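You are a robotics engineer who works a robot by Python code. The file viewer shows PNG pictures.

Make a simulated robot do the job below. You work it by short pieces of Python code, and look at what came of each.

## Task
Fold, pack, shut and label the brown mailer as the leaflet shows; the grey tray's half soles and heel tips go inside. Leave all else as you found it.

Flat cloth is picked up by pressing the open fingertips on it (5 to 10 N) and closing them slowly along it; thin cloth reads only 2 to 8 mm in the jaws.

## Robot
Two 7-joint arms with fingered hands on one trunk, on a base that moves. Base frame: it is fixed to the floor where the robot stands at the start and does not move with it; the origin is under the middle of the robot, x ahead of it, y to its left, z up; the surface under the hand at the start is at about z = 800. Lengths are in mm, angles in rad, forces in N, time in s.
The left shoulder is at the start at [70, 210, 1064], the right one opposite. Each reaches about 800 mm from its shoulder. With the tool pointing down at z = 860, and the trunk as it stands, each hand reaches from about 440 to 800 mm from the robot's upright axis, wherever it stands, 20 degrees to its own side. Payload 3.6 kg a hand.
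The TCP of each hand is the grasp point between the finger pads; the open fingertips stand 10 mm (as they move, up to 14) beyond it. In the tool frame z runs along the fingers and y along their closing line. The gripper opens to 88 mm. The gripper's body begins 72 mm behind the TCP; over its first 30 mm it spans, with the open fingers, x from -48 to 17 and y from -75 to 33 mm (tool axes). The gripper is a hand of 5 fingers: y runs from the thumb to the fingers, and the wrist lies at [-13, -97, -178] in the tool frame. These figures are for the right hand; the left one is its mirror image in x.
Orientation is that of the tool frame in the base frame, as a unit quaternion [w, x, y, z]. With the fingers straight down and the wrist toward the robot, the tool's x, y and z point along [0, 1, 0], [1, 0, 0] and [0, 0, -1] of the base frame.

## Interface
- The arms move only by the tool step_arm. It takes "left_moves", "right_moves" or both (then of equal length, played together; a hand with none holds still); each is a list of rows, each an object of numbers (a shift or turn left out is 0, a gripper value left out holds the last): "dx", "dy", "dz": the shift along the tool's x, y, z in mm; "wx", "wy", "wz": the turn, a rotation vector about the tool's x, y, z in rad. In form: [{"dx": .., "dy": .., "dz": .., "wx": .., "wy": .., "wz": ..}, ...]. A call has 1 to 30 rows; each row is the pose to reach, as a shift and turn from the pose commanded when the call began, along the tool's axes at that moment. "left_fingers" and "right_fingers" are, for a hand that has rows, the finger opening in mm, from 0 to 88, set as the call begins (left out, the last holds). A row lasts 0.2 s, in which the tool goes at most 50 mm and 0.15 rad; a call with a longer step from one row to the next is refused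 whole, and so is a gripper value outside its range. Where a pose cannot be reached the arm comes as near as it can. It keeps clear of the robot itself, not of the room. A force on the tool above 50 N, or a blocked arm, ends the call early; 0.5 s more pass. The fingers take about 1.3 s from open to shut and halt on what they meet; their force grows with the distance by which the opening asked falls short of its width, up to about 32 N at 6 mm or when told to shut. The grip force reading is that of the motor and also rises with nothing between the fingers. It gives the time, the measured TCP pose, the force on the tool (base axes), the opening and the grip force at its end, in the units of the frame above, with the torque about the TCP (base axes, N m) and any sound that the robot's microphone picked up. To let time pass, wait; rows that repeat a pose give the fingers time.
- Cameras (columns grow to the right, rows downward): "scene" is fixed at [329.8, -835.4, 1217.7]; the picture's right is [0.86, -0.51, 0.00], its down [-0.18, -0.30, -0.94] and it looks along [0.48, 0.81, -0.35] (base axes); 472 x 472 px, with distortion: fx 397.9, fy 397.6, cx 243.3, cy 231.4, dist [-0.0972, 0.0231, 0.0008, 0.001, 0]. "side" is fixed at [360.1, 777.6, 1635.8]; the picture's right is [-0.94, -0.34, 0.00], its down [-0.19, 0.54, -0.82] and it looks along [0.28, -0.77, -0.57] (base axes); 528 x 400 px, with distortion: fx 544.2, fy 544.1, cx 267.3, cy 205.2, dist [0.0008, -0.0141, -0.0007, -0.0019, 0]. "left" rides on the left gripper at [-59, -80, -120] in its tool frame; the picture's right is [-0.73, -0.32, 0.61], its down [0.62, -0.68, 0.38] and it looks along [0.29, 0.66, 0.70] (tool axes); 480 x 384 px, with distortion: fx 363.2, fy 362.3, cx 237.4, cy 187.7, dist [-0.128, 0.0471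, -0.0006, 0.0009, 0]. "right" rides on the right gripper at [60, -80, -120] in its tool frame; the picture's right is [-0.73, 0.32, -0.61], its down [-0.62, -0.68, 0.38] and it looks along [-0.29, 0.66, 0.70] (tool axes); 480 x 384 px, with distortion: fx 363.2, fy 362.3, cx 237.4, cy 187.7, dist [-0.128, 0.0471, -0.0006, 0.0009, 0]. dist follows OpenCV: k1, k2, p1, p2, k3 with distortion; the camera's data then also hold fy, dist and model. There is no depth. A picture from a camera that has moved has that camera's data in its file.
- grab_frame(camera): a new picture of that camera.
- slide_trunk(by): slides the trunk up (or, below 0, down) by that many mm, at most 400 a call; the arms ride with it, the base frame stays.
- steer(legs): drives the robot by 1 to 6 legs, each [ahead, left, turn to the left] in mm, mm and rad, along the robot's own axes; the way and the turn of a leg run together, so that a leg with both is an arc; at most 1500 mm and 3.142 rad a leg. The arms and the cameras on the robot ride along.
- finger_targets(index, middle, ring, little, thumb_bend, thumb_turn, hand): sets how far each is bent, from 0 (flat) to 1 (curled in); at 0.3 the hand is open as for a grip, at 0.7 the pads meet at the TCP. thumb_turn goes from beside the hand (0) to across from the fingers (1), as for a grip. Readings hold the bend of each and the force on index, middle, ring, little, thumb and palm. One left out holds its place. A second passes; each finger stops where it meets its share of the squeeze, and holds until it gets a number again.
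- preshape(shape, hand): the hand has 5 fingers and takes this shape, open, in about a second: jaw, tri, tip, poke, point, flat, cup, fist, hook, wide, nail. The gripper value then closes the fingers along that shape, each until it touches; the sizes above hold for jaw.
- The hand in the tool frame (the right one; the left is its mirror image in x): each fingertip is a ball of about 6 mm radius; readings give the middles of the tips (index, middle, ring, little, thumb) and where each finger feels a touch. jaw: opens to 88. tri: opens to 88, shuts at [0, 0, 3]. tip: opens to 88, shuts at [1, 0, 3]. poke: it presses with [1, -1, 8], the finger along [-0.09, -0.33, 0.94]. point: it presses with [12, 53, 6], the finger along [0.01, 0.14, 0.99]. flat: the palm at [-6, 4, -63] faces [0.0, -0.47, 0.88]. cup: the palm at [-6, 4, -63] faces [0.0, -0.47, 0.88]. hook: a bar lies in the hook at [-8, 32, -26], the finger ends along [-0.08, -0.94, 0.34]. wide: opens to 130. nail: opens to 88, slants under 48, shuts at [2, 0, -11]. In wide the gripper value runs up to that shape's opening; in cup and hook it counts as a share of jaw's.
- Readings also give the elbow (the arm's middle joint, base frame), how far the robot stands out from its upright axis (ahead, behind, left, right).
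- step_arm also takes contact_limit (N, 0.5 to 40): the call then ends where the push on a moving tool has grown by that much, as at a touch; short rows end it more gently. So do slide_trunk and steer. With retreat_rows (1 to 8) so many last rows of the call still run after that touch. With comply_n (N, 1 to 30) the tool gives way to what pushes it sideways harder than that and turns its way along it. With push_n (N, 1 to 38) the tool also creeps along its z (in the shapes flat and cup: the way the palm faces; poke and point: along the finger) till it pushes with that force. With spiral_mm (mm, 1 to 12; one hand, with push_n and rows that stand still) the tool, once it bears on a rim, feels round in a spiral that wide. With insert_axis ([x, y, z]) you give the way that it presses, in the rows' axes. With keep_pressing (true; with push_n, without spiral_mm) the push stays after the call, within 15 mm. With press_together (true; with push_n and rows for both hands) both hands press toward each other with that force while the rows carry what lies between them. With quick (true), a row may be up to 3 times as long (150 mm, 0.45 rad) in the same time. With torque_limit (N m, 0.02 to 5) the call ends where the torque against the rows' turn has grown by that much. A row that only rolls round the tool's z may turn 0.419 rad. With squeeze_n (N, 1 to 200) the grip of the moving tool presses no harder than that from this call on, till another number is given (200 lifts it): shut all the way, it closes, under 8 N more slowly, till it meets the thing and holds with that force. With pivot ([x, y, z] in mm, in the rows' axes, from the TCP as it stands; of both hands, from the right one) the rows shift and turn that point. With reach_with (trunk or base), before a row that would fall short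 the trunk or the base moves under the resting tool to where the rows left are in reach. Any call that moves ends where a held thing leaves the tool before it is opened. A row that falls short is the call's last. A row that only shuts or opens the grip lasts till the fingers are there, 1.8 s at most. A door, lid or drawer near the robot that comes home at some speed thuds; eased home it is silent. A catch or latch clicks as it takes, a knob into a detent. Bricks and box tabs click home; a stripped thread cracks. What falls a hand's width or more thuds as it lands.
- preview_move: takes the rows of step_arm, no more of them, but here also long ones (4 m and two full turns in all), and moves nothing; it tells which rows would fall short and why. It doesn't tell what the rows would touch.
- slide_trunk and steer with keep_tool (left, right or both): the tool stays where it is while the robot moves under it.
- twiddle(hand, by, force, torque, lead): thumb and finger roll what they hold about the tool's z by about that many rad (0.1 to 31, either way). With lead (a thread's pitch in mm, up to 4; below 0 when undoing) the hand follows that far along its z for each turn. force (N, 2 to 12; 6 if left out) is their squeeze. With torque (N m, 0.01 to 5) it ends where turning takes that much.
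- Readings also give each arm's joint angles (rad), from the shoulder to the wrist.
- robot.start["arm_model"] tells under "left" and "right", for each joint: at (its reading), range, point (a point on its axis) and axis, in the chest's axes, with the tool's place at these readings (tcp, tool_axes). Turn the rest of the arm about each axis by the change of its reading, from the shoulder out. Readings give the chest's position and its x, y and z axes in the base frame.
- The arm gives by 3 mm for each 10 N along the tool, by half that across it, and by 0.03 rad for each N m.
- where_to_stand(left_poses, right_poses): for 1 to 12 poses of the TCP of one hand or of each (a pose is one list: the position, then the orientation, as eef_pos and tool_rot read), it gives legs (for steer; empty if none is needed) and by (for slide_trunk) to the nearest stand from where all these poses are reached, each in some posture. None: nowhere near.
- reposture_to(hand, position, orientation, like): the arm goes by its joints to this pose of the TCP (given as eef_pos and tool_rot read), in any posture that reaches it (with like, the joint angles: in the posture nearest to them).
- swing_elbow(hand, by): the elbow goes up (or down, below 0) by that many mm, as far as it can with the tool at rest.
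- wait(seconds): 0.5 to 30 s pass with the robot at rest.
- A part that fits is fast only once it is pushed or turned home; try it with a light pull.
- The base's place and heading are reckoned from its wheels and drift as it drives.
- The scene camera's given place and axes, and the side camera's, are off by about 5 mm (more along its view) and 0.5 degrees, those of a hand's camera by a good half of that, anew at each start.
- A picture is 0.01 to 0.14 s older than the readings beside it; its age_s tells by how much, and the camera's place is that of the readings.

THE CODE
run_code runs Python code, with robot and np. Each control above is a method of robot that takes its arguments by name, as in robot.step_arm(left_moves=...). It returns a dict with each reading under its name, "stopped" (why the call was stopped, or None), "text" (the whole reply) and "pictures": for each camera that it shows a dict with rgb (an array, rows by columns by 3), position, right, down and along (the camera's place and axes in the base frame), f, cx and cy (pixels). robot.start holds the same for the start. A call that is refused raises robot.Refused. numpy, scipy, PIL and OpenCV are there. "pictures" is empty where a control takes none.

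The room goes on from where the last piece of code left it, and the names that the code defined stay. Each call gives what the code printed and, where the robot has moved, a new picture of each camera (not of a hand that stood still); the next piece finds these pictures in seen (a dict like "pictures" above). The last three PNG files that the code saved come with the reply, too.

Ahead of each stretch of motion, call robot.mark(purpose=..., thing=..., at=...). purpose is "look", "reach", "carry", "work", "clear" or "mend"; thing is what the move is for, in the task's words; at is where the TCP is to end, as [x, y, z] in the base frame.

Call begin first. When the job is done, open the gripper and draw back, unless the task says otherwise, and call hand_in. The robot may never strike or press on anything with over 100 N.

Request:
begin()

```text
The code runs in /workdir/runs/start0.
t: 0.0
left_eef_pos: [526.3, 44.3, 992.7]
left_tool_rot: [-0.001, 0.708, 0.706, 0.0]
left_ft_force: [0.3, 0.6, -0.2]
left_ft_torque: [0.02, -0.02, 0.0]
left_width: 87.5
left_finger_force: 0.1
left_shape: jaw
left_bend: [0.3, 0.3, 0.3, 0.3, 0.3, 0.97]
left_finger forces: [0.1, 0.0, 0.0, 0.1, 0.0, 0.0]
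left_fingertips: [[-5.9, 48.6, 1.8], [8.4, 50.1, 3.1], [23.7, 49.8, -0.6], [36.5, 48.3, -16.4], [0.1, -50.3, 0.3]]
left_joint angles: [1.962, 0.508, -1.686, 1.869, 1.283, -1.412, 1.398]
left_elbow: [333.4, 334.8, 1168.2]
right_eef_pos: [494.2, -315.2, 1025.5]
right_tool_rot: [-0.001, 0.707, 0.707, 0.0]
right_ft_force: [-0.6, 0.1, 0.5]
right_ft_torque: [0.01, -0.02, -0.01]
right_width: 87.7
right_finger_force: 0.1
right_shape: jaw
right_bend: [0.3, 0.3, 0.3, 0.3, 0.3, 0.97]
right_finger forces: [0.0, 0.0, 0.1, 0.0, 0.1, 0.0]
right_fingertips: [[5.0, 49.4, 1.8], [-8.5, 50.0, 3.2], [-23.1, 49.7, 0.2], [-36.3, 48.2, -16.2], [0.3, -50.4, 0.9]]
right_joint angles: [-0.169, 2.267, 0.241, 2.0, 1.798, -0.778, 0.71]
right_elbow: [131.5, -441.3, 1263.2]
trunk travel left (down, up): [-600.0, 340.0]
robot x, y, heading: [3.2, -1.0, -0.001]
stands out: [590.0, 267.0, 394.0, 520.0]
chest position: [3.3, -0.7, 1063.8]
chest axes: [[1.0, 0.0, -0.0026], [0.0, 1.0, 0.0008], [0.0026, -0.0008, 1.0]]
at 0 s; pictures: scene, right, left, side
```

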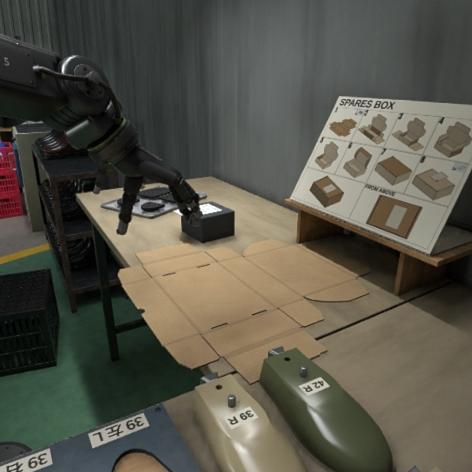

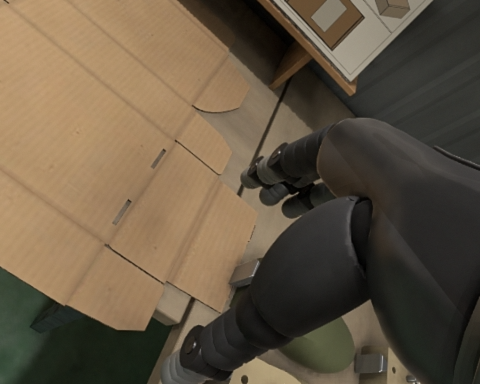

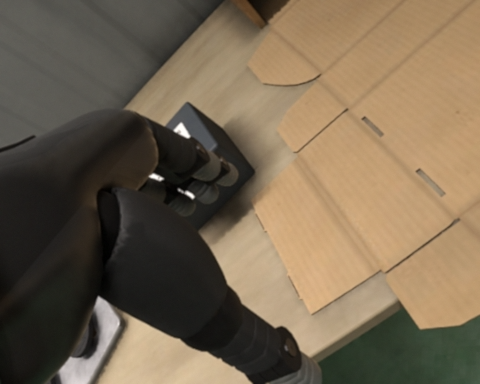

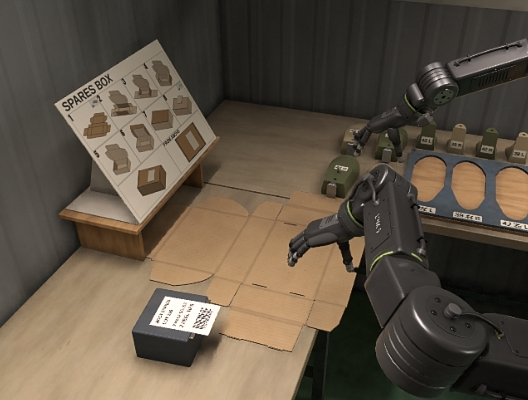

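```python
import cv2, os, json
from PIL import Image
print(os.getcwd(), os.listdir('.'))
S=robot.start
print(S.keys())
for k,v in S['pictures'].items():
    print(k,{a:(b if a!='rgb' else b.shape) for a,b in v.items()})
def up(img,box=None,s=3,name='a.png'):
    im=Image.fromarray(img)
    if box: im=im.crop(box)
    im=im.resize((int(im.width*s),int(im.height*s)),Image.LANCZOS); im.save(name)
up(S['pictures']['scene']['rgb'],(280,85,472,265),6,'a.png')
up(S['pictures']['side']['rgb'],(45,30,230,230),6,'b.png')
up(S['pictures']['scene']['rgb'],(60,150,400,420),4,'c.png')
print(S['arm_model'])
```

```text
/workdir/runs/start0 ['now.json', '.link', '.new', '.mark', '.shown', 'printed.txt', 'pics']
dict_keys(['stopped', 'text', 't', 'left_eef_pos', 'left_tool_rot', 'left_ft_force', 'left_ft_torque', 'left_width', 'left_finger_force', 'left_shape', 'left_bend', 'left_finger forces', 'left_fingertips', 'left_joint angles', 'left_elbow', 'right_eef_pos', 'right_tool_rot', 'right_ft_force', 'right_ft_torque', 'right_width', 'right_finger_force', 'right_shape', 'right_bend', 'right_finger forces', 'right_fingertips', 'right_joint angles', 'right_elbow', 'trunk travel left (down, up)', 'robot x, y, heading', 'stands out', 'chest position', 'chest axes', 'pictures', 'arm_model'])
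scene {'position': array([ 329.8, -835.4, 1217.7]), 'right': array([ 0.8612, -0.5083,  0.    ]), 'down': array([-0.1794, -0.3039, -0.9356]), 'along': array([ 0.4756,  0.8058, -0.3529]), 'f': 397.9, 'cx': 243.3, 'cy': 231.4, 'fy': 397.6, 'dist': array([-0.0972,  0.0231,  0.0008,  0.001 ,  0.    ]), 'model': 'radial', 'age_s': 0.049, 'rgb': (472, 472, 3)}
right {'position': array([ 414.8, -254.2, 1145.4]), 'right': array([ 0.3224, -0.7262,  0.6073]), 'down': array([-0.682 , -0.6231, -0.383 ]), 'along': array([ 0.6565, -0.2906, -0.6961]), 'f': 363.2, 'cx': 237.4, 'cy': 187.7, 'fy': 362.3, 'dist': array([-0.128 ,  0.0471, -0.0006,  0.0009,  0.    ]), 'model': 'radial', 'age_s': 0.034, 'rgb': (384, 480, 3)}
left {'position': array([ 445.7,  -16.5, 1111.4]), 'right': array([-0.323 , -0.7262, -0.6069]), 'down': array([-0.6823,  0.6232, -0.3823]), 'along': array([ 0.6557,  0.2906, -0.6968]), 'f': 363.2, 'cx': 237.4, 'cy': 187.7, 'fy': 362.3, 'dist': array([-0.128 ,  0.0471, -0.0006,  0.0009,  0.    ]), 'model': 'radial', 'age_s': 0.045, 'rgb': (384, 480, 3)}
side {'position': array([ 360.1,  777.6, 1635.8]), 'right': array([-0.9409, -0.3388,  0.    ]), 'down': array([-0.1934,  0.537 , -0.8211]), 'along': array([ 0.2782, -0.7726, -0.5708]), 'f': 544.2, 'cx': 267.3, 'cy': 205.2, 'fy': 544.1, 'dist': array([ 0.0008, -0.0141, -0.0007, -0.0019,  0.    ]), 'model': 'radial', 'age_s': 0.052, 'rgb': (400, 528, 3)}
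{'left': {'at': [1.96175, 0.50772, -1.68616, 1.86942, 1.28334, -1.41267, 1.39818], 'range': [[-1.15192, 2.96706], [-0.40143, 2.56563], [-2.56563, 2.56563], [0.03491, 2.51327], [-2.86234, 2.86234], [-1.41372, 1.41372], [-3.00197, 3.00197]], 'point': [[67.3, 143.2, 0.2], [67.3, 211.2, 0.1], [141.5, 255.9, 31.0], [329.1, 335.1, 105.2], [377.3, 250.6, 113.1], [423.0, 58.0, 108.6], [456.3, 58.0, 64.8]], 'axis': [[0.0, -1.0, 0.0008], [-0.3835, 0.0008, 0.9235], [-0.807, -0.4865, -0.3347], [0.3293, 0.0999, -0.9389], [-0.231, 0.9727, 0.0224], [-0.7847, -0.1726, -0.5954], [-0.6045, 0.0, 0.7966]], 'slides': [False, False, False, False, False, False, False], 'tcp': [520.5, 45.3, -68.9], 'tool_axes': [[-0.0007, 1.0, -0.0006], [1.0, 0.0007, 0.0033], [0.0033, -0.0006, -1.0]]}, 'right': {'at': [-0.1686, 2.26788, 0.24138, 1.99945, 1.79839, -0.77859, 0.71087], 'range': [[-1.15192, 2.96706], [-0.40143, 2.56563], [-2.56563, 2.56563], [0.03491, 2.51327], [-2.86234, 2.86234], [-1.41372, 1.41372], [-3.00197, 3.00197]], 'point': [[67.3, -141.5, 0.4], [67.3, -209.4, 0.5], [77.0, -279.9, 58.8], [128.6, -440.0, 195.5], [223.0, -415.7, 189.7], [392.2, -325.0, 141.2], [425.4, -325.1, 97.4]], 'axis': [[0.0, -1.0, 0.0008], [-0.9863, 0.0001, 0.1652], [0.1061, -0.7662, 0.6338], [-0.1127, 0.6241, 0.7732], [0.8545, 0.458, -0.2451], [0.5195, -0.7575, 0.3954], [0.605, -0.0007, -0.7962]], 'slides': [False, False, False, False, False, False, False], 'tcp': [489.8, -312.6, -36.3], 'tool_axes': [[0.0, 1.0, -0.0008], [1.0, 0.0, 0.004], [0.004, -0.0008, -1.0]]}}
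at 0 s; pictures: a.png, b.png, c.png
```

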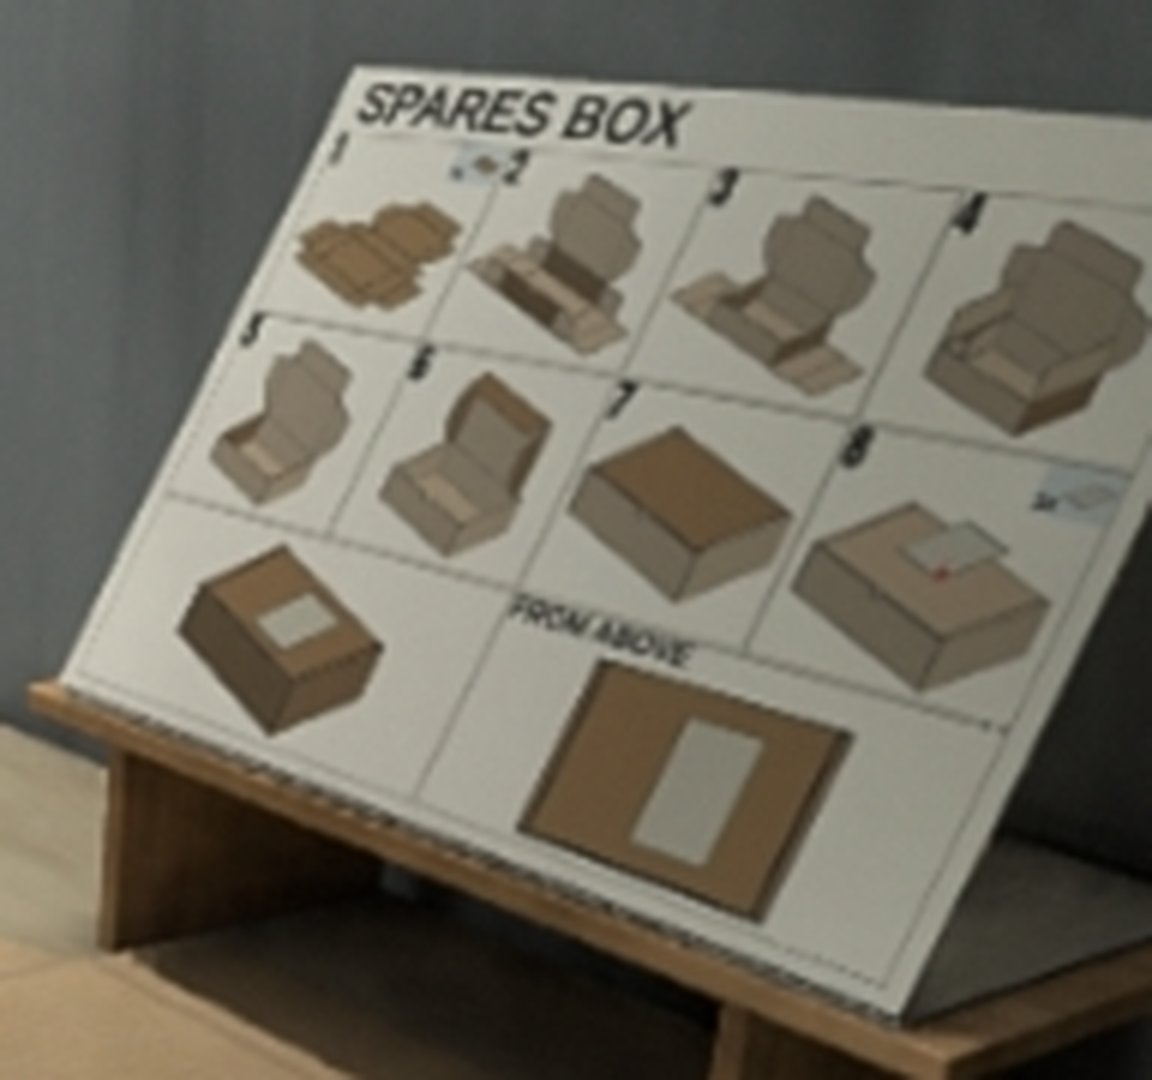

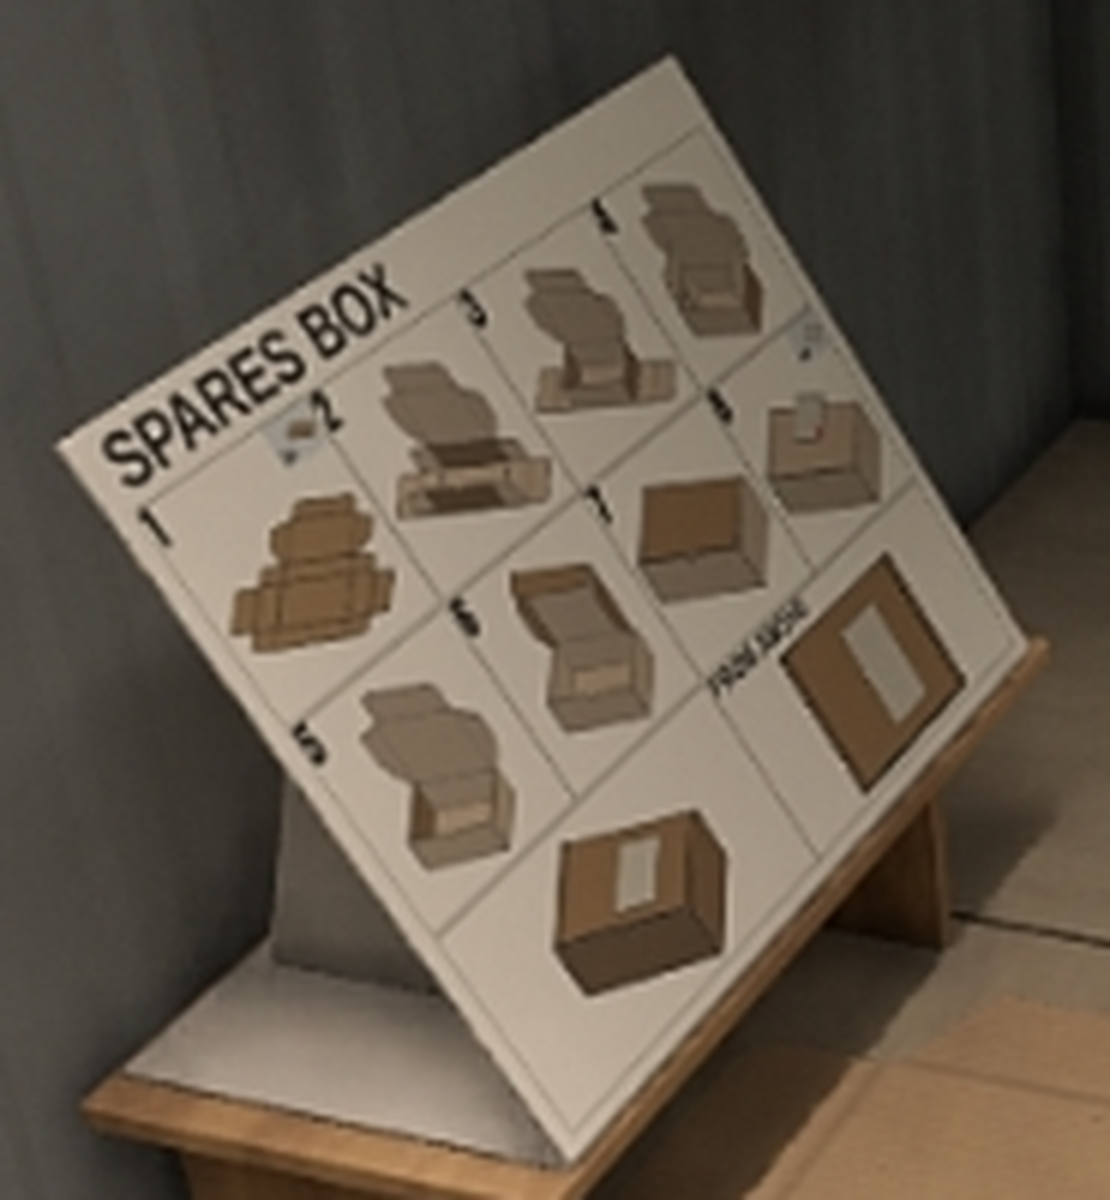

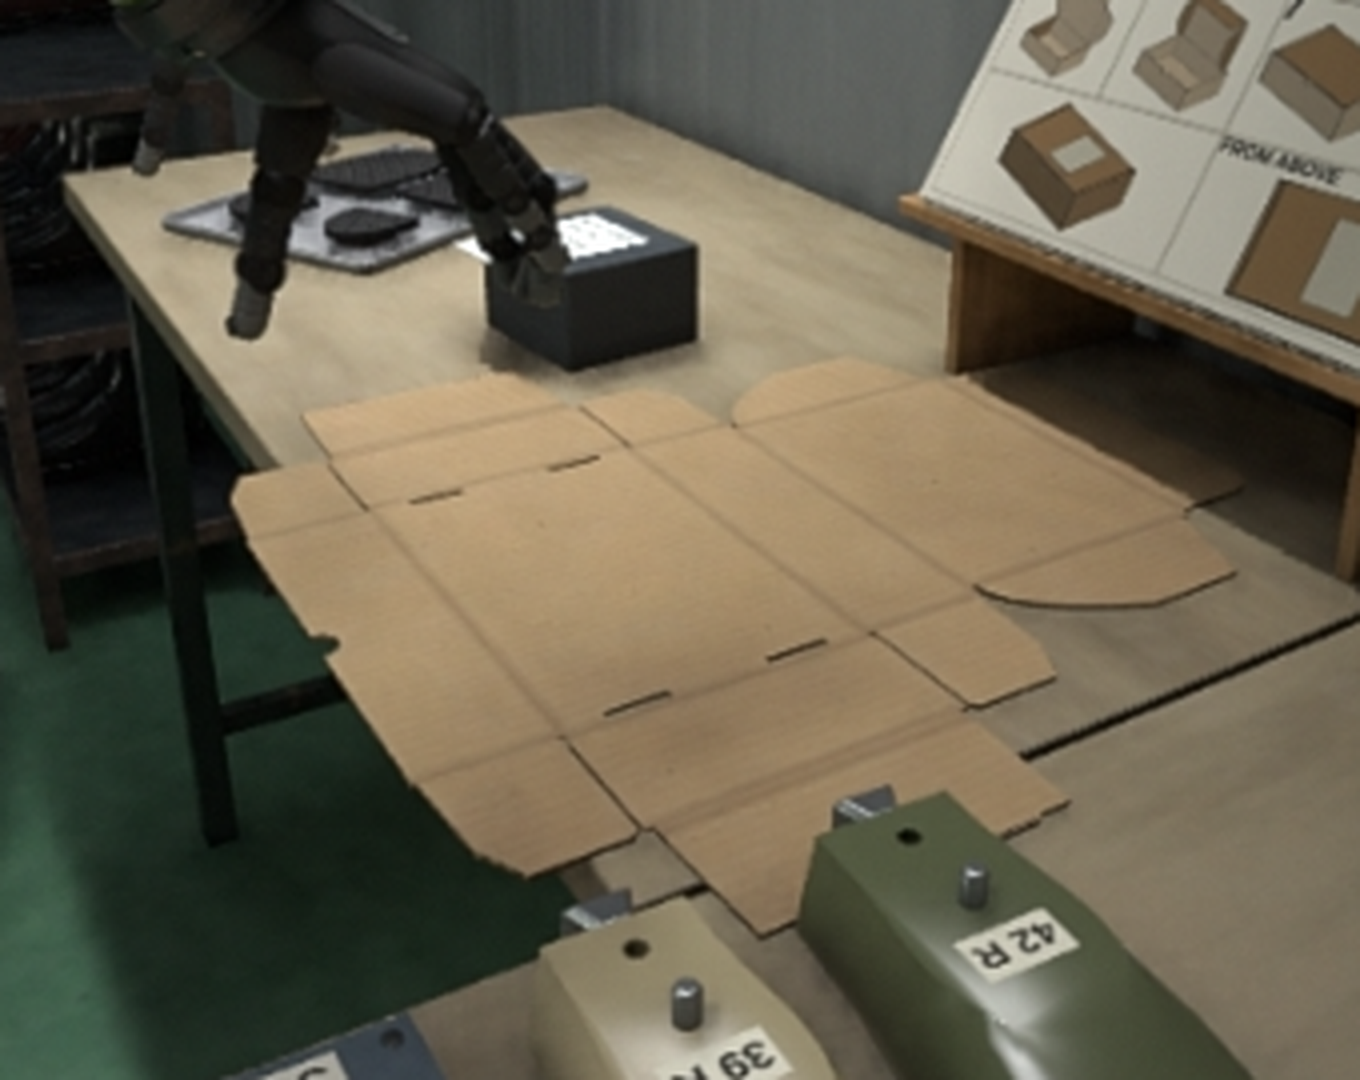

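```python
from scipy.spatial.transform import Rotation as Rot
def camK(c): return np.array([[c['f'],0,c['cx']],[0,c['fy'],c['cy']],[0,0,1.]])
def camR(c): return np.array([c['right'],c['down'],c['along']],float)
def proj(c,P):
    P=np.atleast_2d(np.array(P,float)); q=(P-c['position'])@camR(c).T
    x=q[:,0]/q[:,2]; y=q[:,1]/q[:,2]; k1,k2,p1,p2,k3=c['dist']; r2=x*x+y*y
    d=1+k1*r2+k2*r2*r2+k3*r2**3
    xd=x*d+2*p1*x*y+p2*(r2+2*x*x); yd=y*d+p1*(r2+2*y*y)+2*p2*x*y
    uv=np.c_[c['f']*xd+c['cx'],c['fy']*yd+c['cy']]
    uv[(q[:,2]<=0)|(r2>1.6)]=-1000
    return uv
def ray(c,uv):
    p=cv2.undistortPoints(np.array(uv,float).reshape(-1,1,2),camK(c),np.array(c['dist'],float)).reshape(-1,2)
    d=np.c_[p,np.ones(len(p))]@camR(c); return d/np.linalg.norm(d,axis=1)[:,None]
def onz(c,uv,z):
    d=ray(c,uv); t=(z-c['position'][2])/d[:,2]; return c['position']+d*t[:,None]
def tri(obs):
    A=np.zeros((3,3)); b=np.zeros(3)
    for c,uv in obs:
        d=ray(c,uv)[0]; M=np.eye(3)-np.outer(d,d); A+=M; b+=M@c['position']
    p=np.linalg.solve(A,b)
    return p,[np.round(proj(c,p)[0]-uv,1) for c,uv in obs]
def avg(cam,n=6):
    fs=[robot.grab_frame(camera=cam) for _ in range(n)]
    c=dict(fs[0]['pictures'][cam]); c['rgb']=np.mean([f['pictures'][cam]['rgb'] for f in fs],0).round().astype(np.uint8); return c
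def ortho(c,z,xr,yr,s=2,grid=50,name=None):
    # image up = +x, left = +y
    xs=np.arange(xr[1],xr[0],-1/s); ys=np.arange(yr[1],yr[0],-1/s)
    X,Y=np.meshgrid(xs,ys,indexing='ij')
    uv=proj(c,np.c_[X.ravel(),Y.ravel(),np.full(X.size,z)]).astype(np.float32)
    im=cv2.remap(c['rgb'],uv[:,0].reshape(X.shape),uv[:,1].reshape(X.shape),cv2.INTER_CUBIC)
    im=np.ascontiguousarray(im)
    if grid:
        for x in range(int(np.ceil(xr[0]/grid)*grid),int(xr[1]),grid):
            for y in range(int(np.ceil(yr[0]/grid)*grid),int(yr[1]),grid):
                cv2.drawMarker(im,(int(round((yr[1]-y)*s)),int(round((xr[1]-x)*s))),(0,255,255),cv2.MARKER_CROSS,7,1)
            cv2.putText(im,str(x),(2,int((xr[1]-x)*s)+4),0,0.45,(255,255,0),1)
        for y in range(int(np.ceil(yr[0]/grid)*grid),int(yr[1]),grid):
            cv2.putText(im,str(y),(int((yr[1]-y)*s)-14,12),0,0.45,(255,255,0),1)
    if name: Image.fromarray(im).save(name)
    return im
C0={k:avg(k) for k in ['scene','side','left','right']}
ortho(C0['scene'],802,(380,950),(-420,200),2,name='a.png')
ortho(C0['right'],802,(380,950),(-420,200),2,name='b.png')
ortho(C0['left'],802,(380,950),(-420,200),2,name='c.png')
```

```text
at 0 s; pictures: a.png, b.png, c.png
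```

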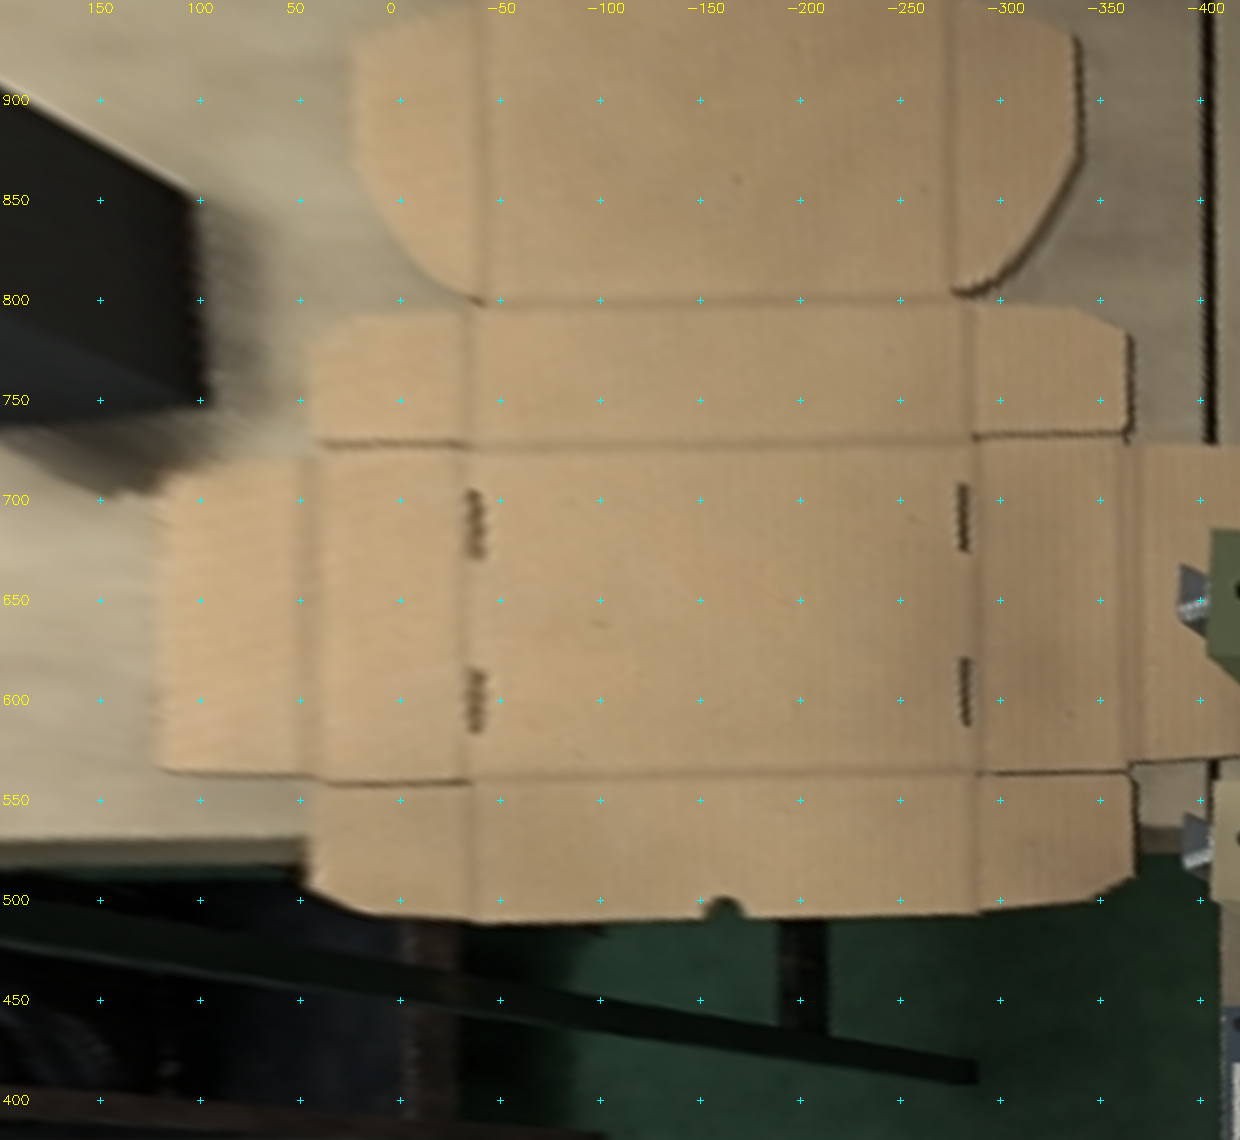

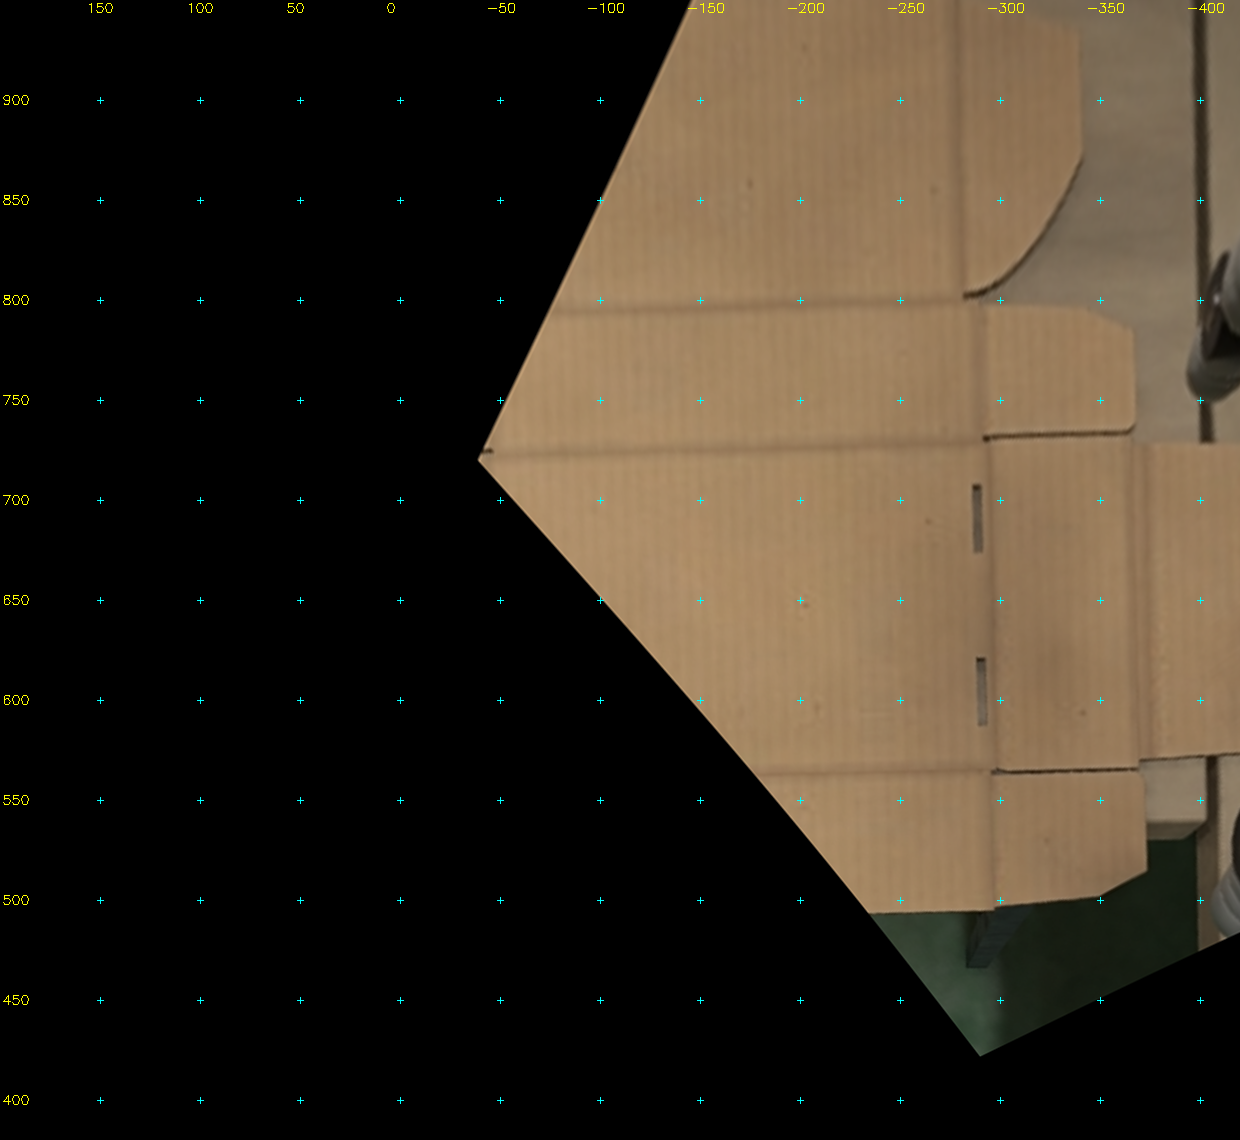

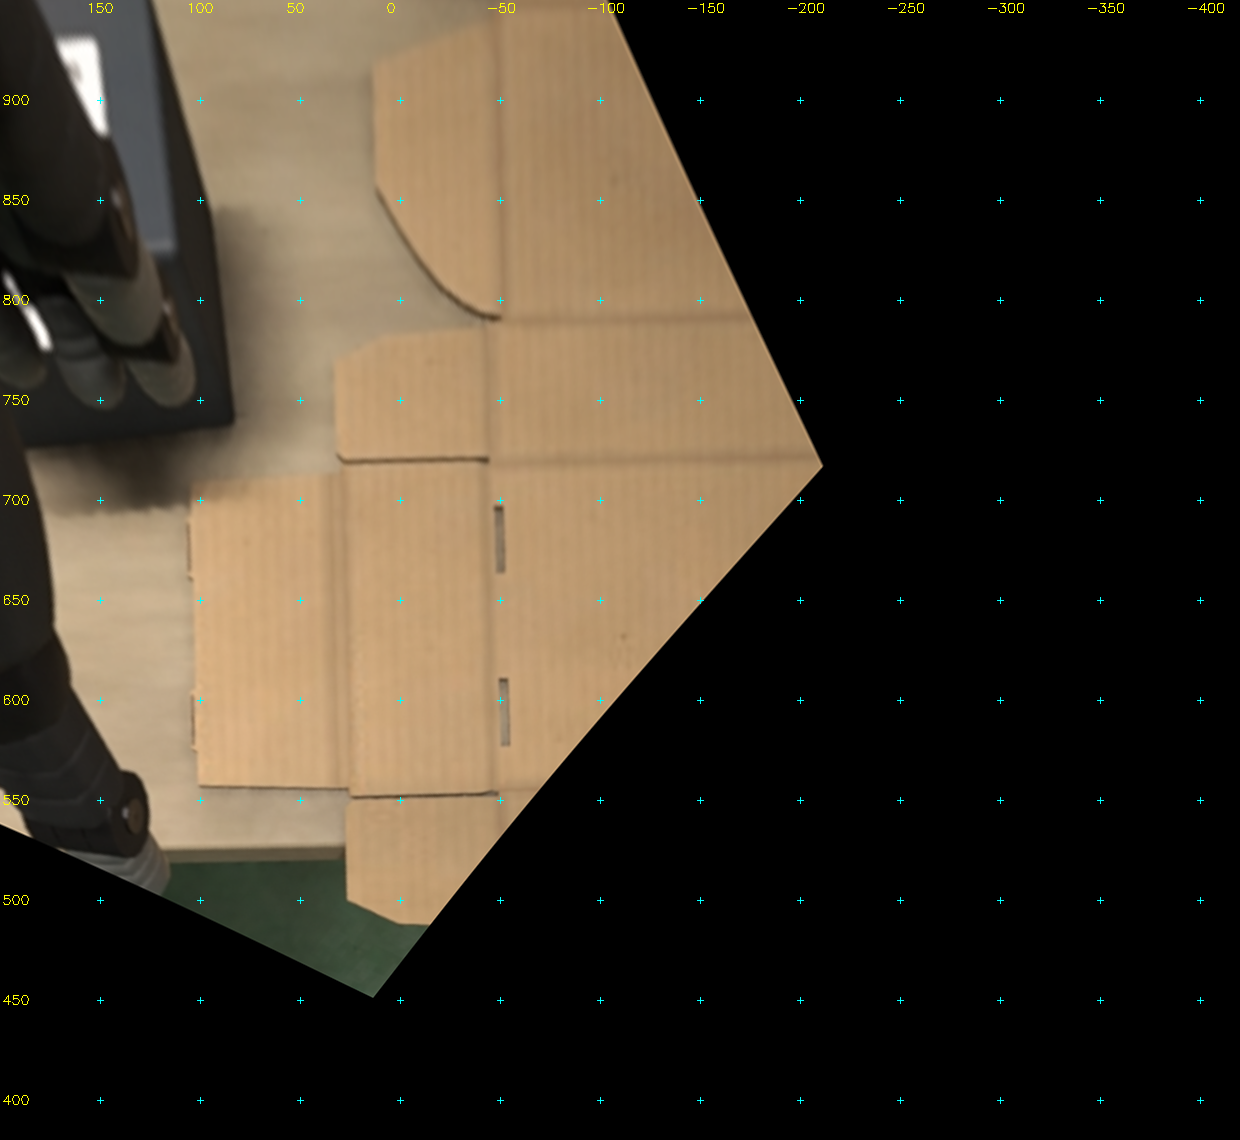

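```python
ortho(C0['side'],802,(380,1100),(-560,400),1.5,name='a.png')
# rectify leaflet
def warp(img,pts,W,H,name):
    M=cv2.getPerspectiveTransform(np.float32(pts),np.float32([[0,0],[W,0],[W,H],[0,H]]))
    Image.fromarray(cv2.warpPerspective(img,M,(W,H),flags=cv2.INTER_CUBIC)).save(name)
Cs=avg('side',12); Cc=avg('scene',12)
warp(Cs['rgb'],[(45+55/6-.5,30+443/6-.5),(45+672/6-.5,30+55/6-.5),(45+1030/6-.5,30+645/6-.5),(45+568/6-.5,30+1165/6-.5)],1500,1060,'b.png')
ortho(Cc,802,(400,1100),(100,900),1.5,name='c.png')
```

```text
at 0 s; pictures: a.png, b.png, c.png
```

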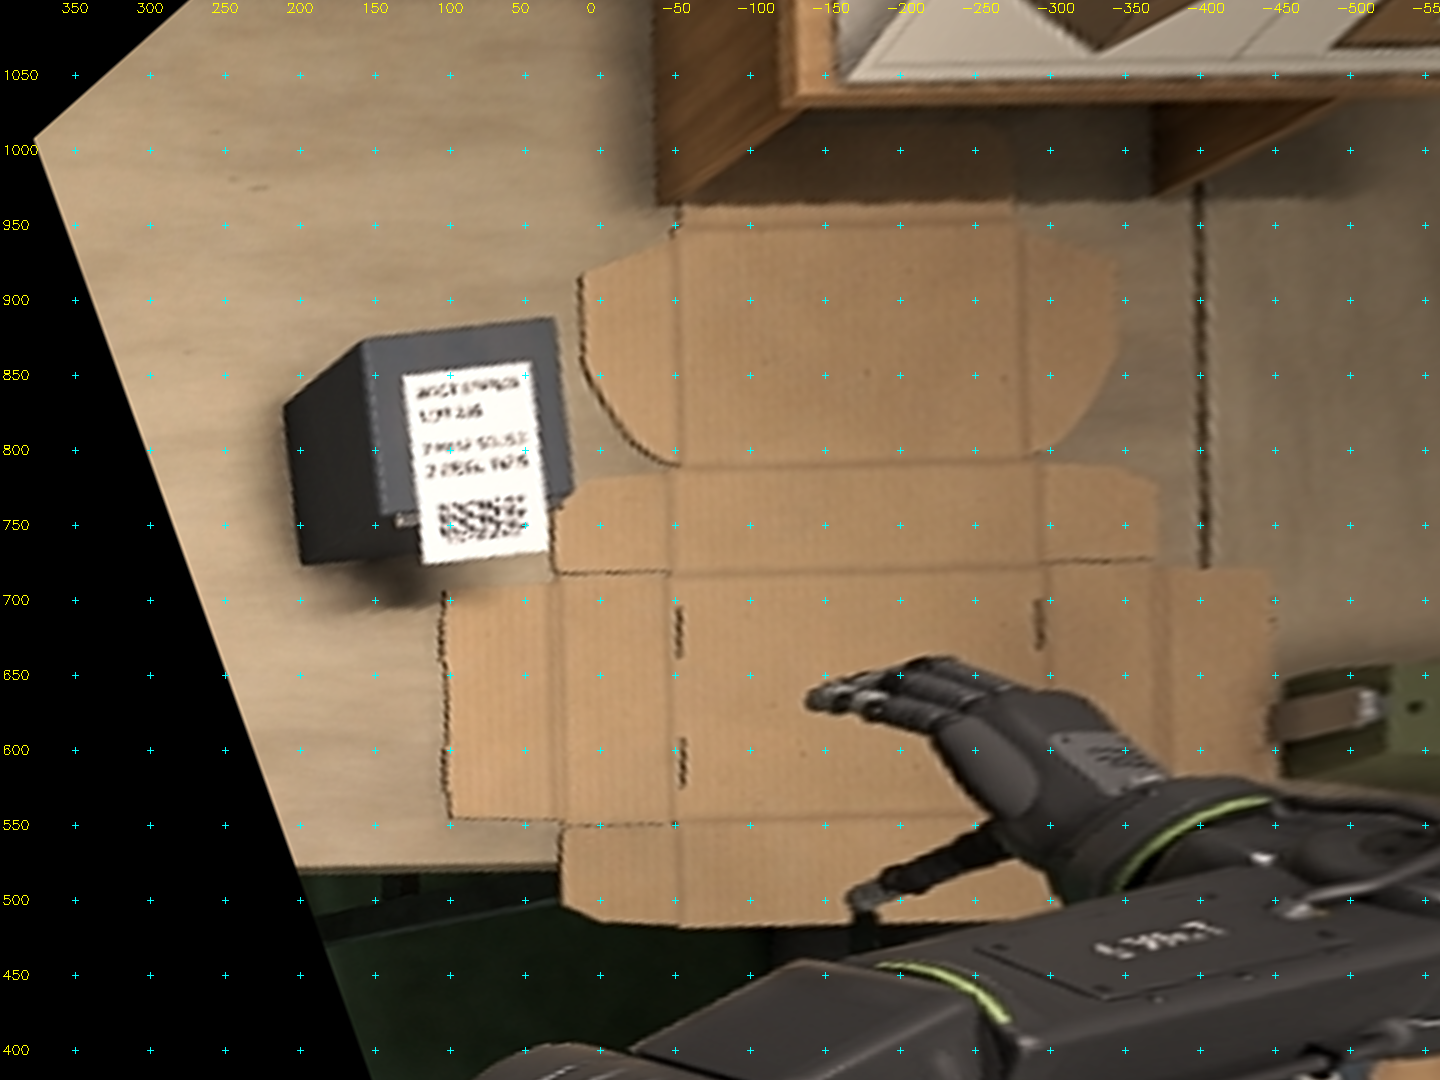

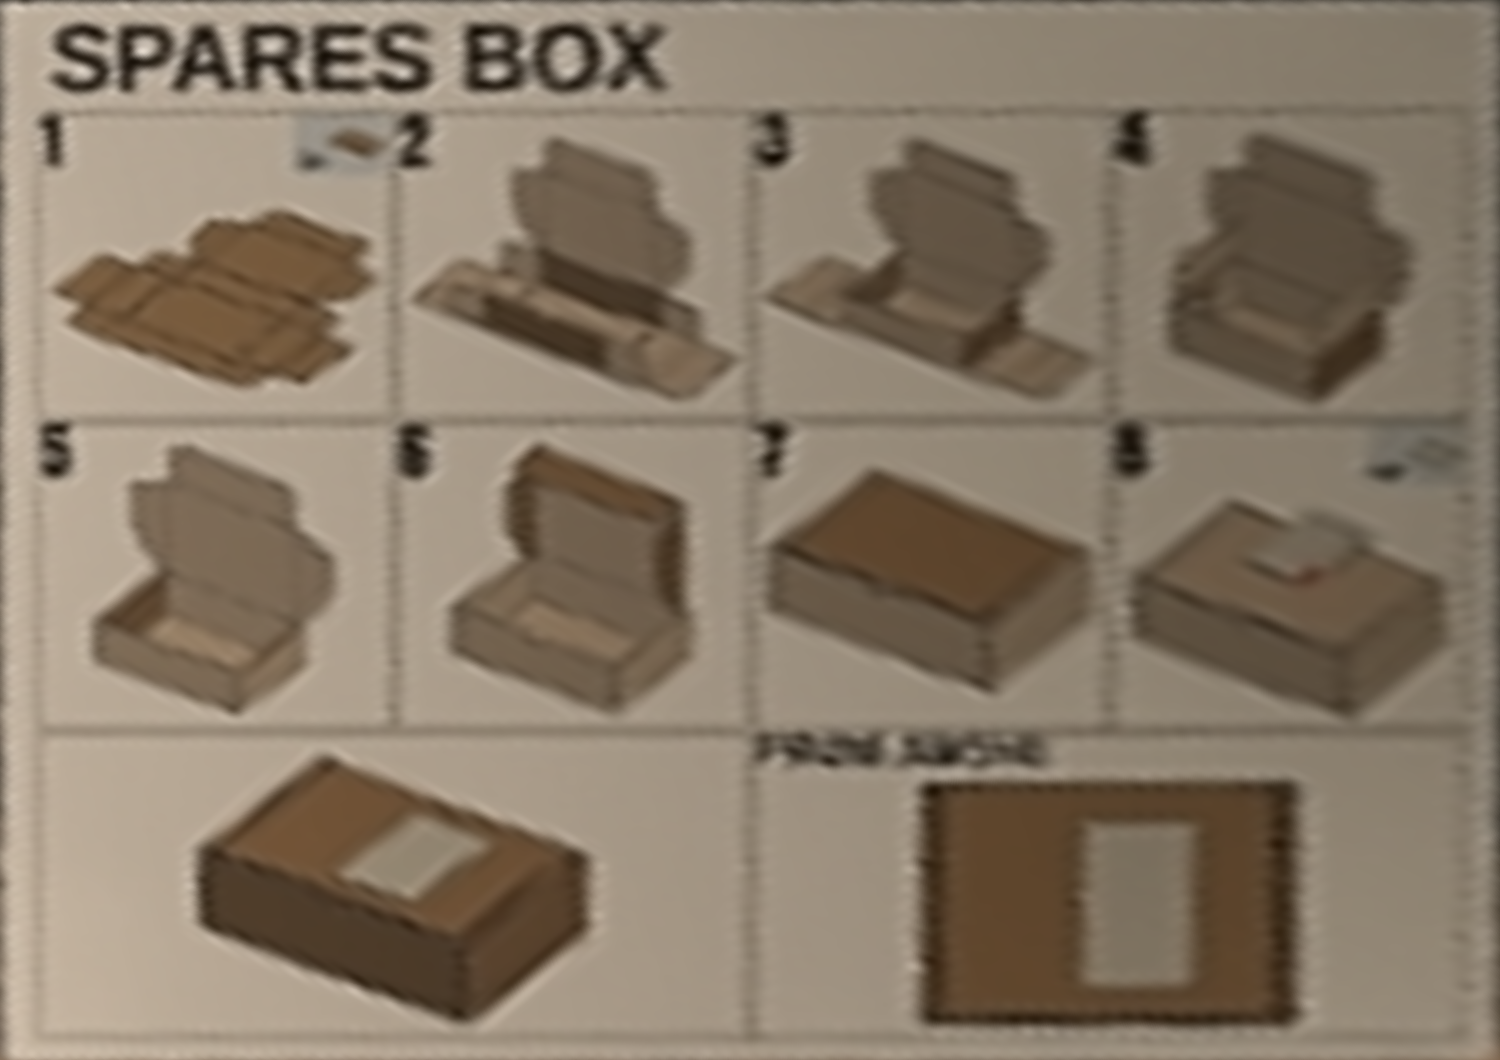

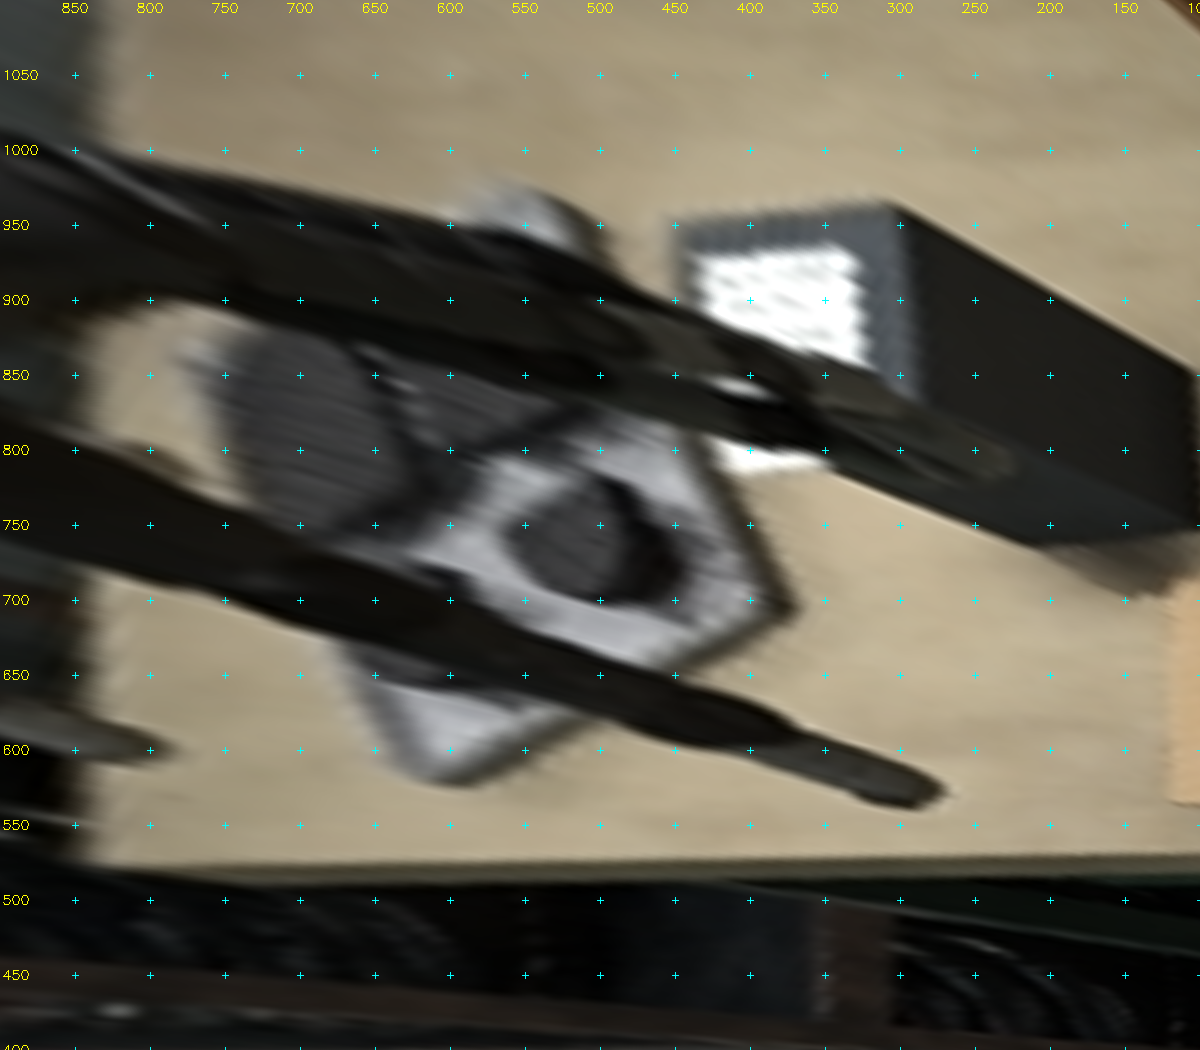

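```python
def zoom(c,box,s=6,name='a.png',step=10,gain=1.0,pts=None,lines=None):
    img=c['rgb'] if isinstance(c,dict) else c
    x0,y0,x1,y1=box
    W,H=int((x1-x0)*s),int((y1-y0)*s)
    M=np.array([[s,0,-x0*s],[0,s,-y0*s]],float)
    im=cv2.warpAffine(img,M,(W,H),flags=cv2.INTER_CUBIC)
    if gain!=1: im=(255*(im/255.)**(1/gain)).astype(np.uint8)
    im=np.ascontiguousarray(im)
    if step:
        for x in range(int(np.ceil(x0/step)*step),int(x1),step):
            cv2.line(im,(int((x-x0)*s),0),(int((x-x0)*s),6),(255,255,0),1)
            if x%(2*step)==0: cv2.putText(im,str(x),(int((x-x0)*s)-12,20),0,0.42,(255,255,0),1)
        for y in range(int(np.ceil(y0/step)*step),int(y1),step):
            cv2.line(im,(0,int((y-y0)*s)),(6,int((y-y0)*s)),(255,255,0),1)
            if y%(2*step)==0: cv2.putText(im,str(y),(8,int((y-y0)*s)+4),0,0.42,(255,255,0),1)
    if pts is not None:
        for u in proj(c,pts): cv2.circle(im,(int(round((u[0]-x0)*s)),int(round((u[1]-y0)*s))),3,(255,0,0),-1)
    if lines is not None:
        for L in lines:
            L=np.array(L,float); Q=np.concatenate([np.linspace(L[i],L[i+1],8) for i in range(len(L)-1)])
            u=proj(c,Q); u=u[u[:,0]>-999]
            if len(u)>1: cv2.polylines(im,[np.round((u-[x0,y0])*s).astype(np.int32)],False,(0,255,0),1,cv2.LINE_AA)
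    if name: Image.fromarray(im).save(name)
    return im
zoom(Cs,(50,120,250,300),6,'a.png',gain=1.4)
zoom(Cc,(272,180,472,320),6,'b.png',gain=1.4)
zoom(C0['right'],(180,0,400,140),6,'c.png',gain=1.4)
```

```text
at 0 s; pictures: a.png, b.png, c.png
```

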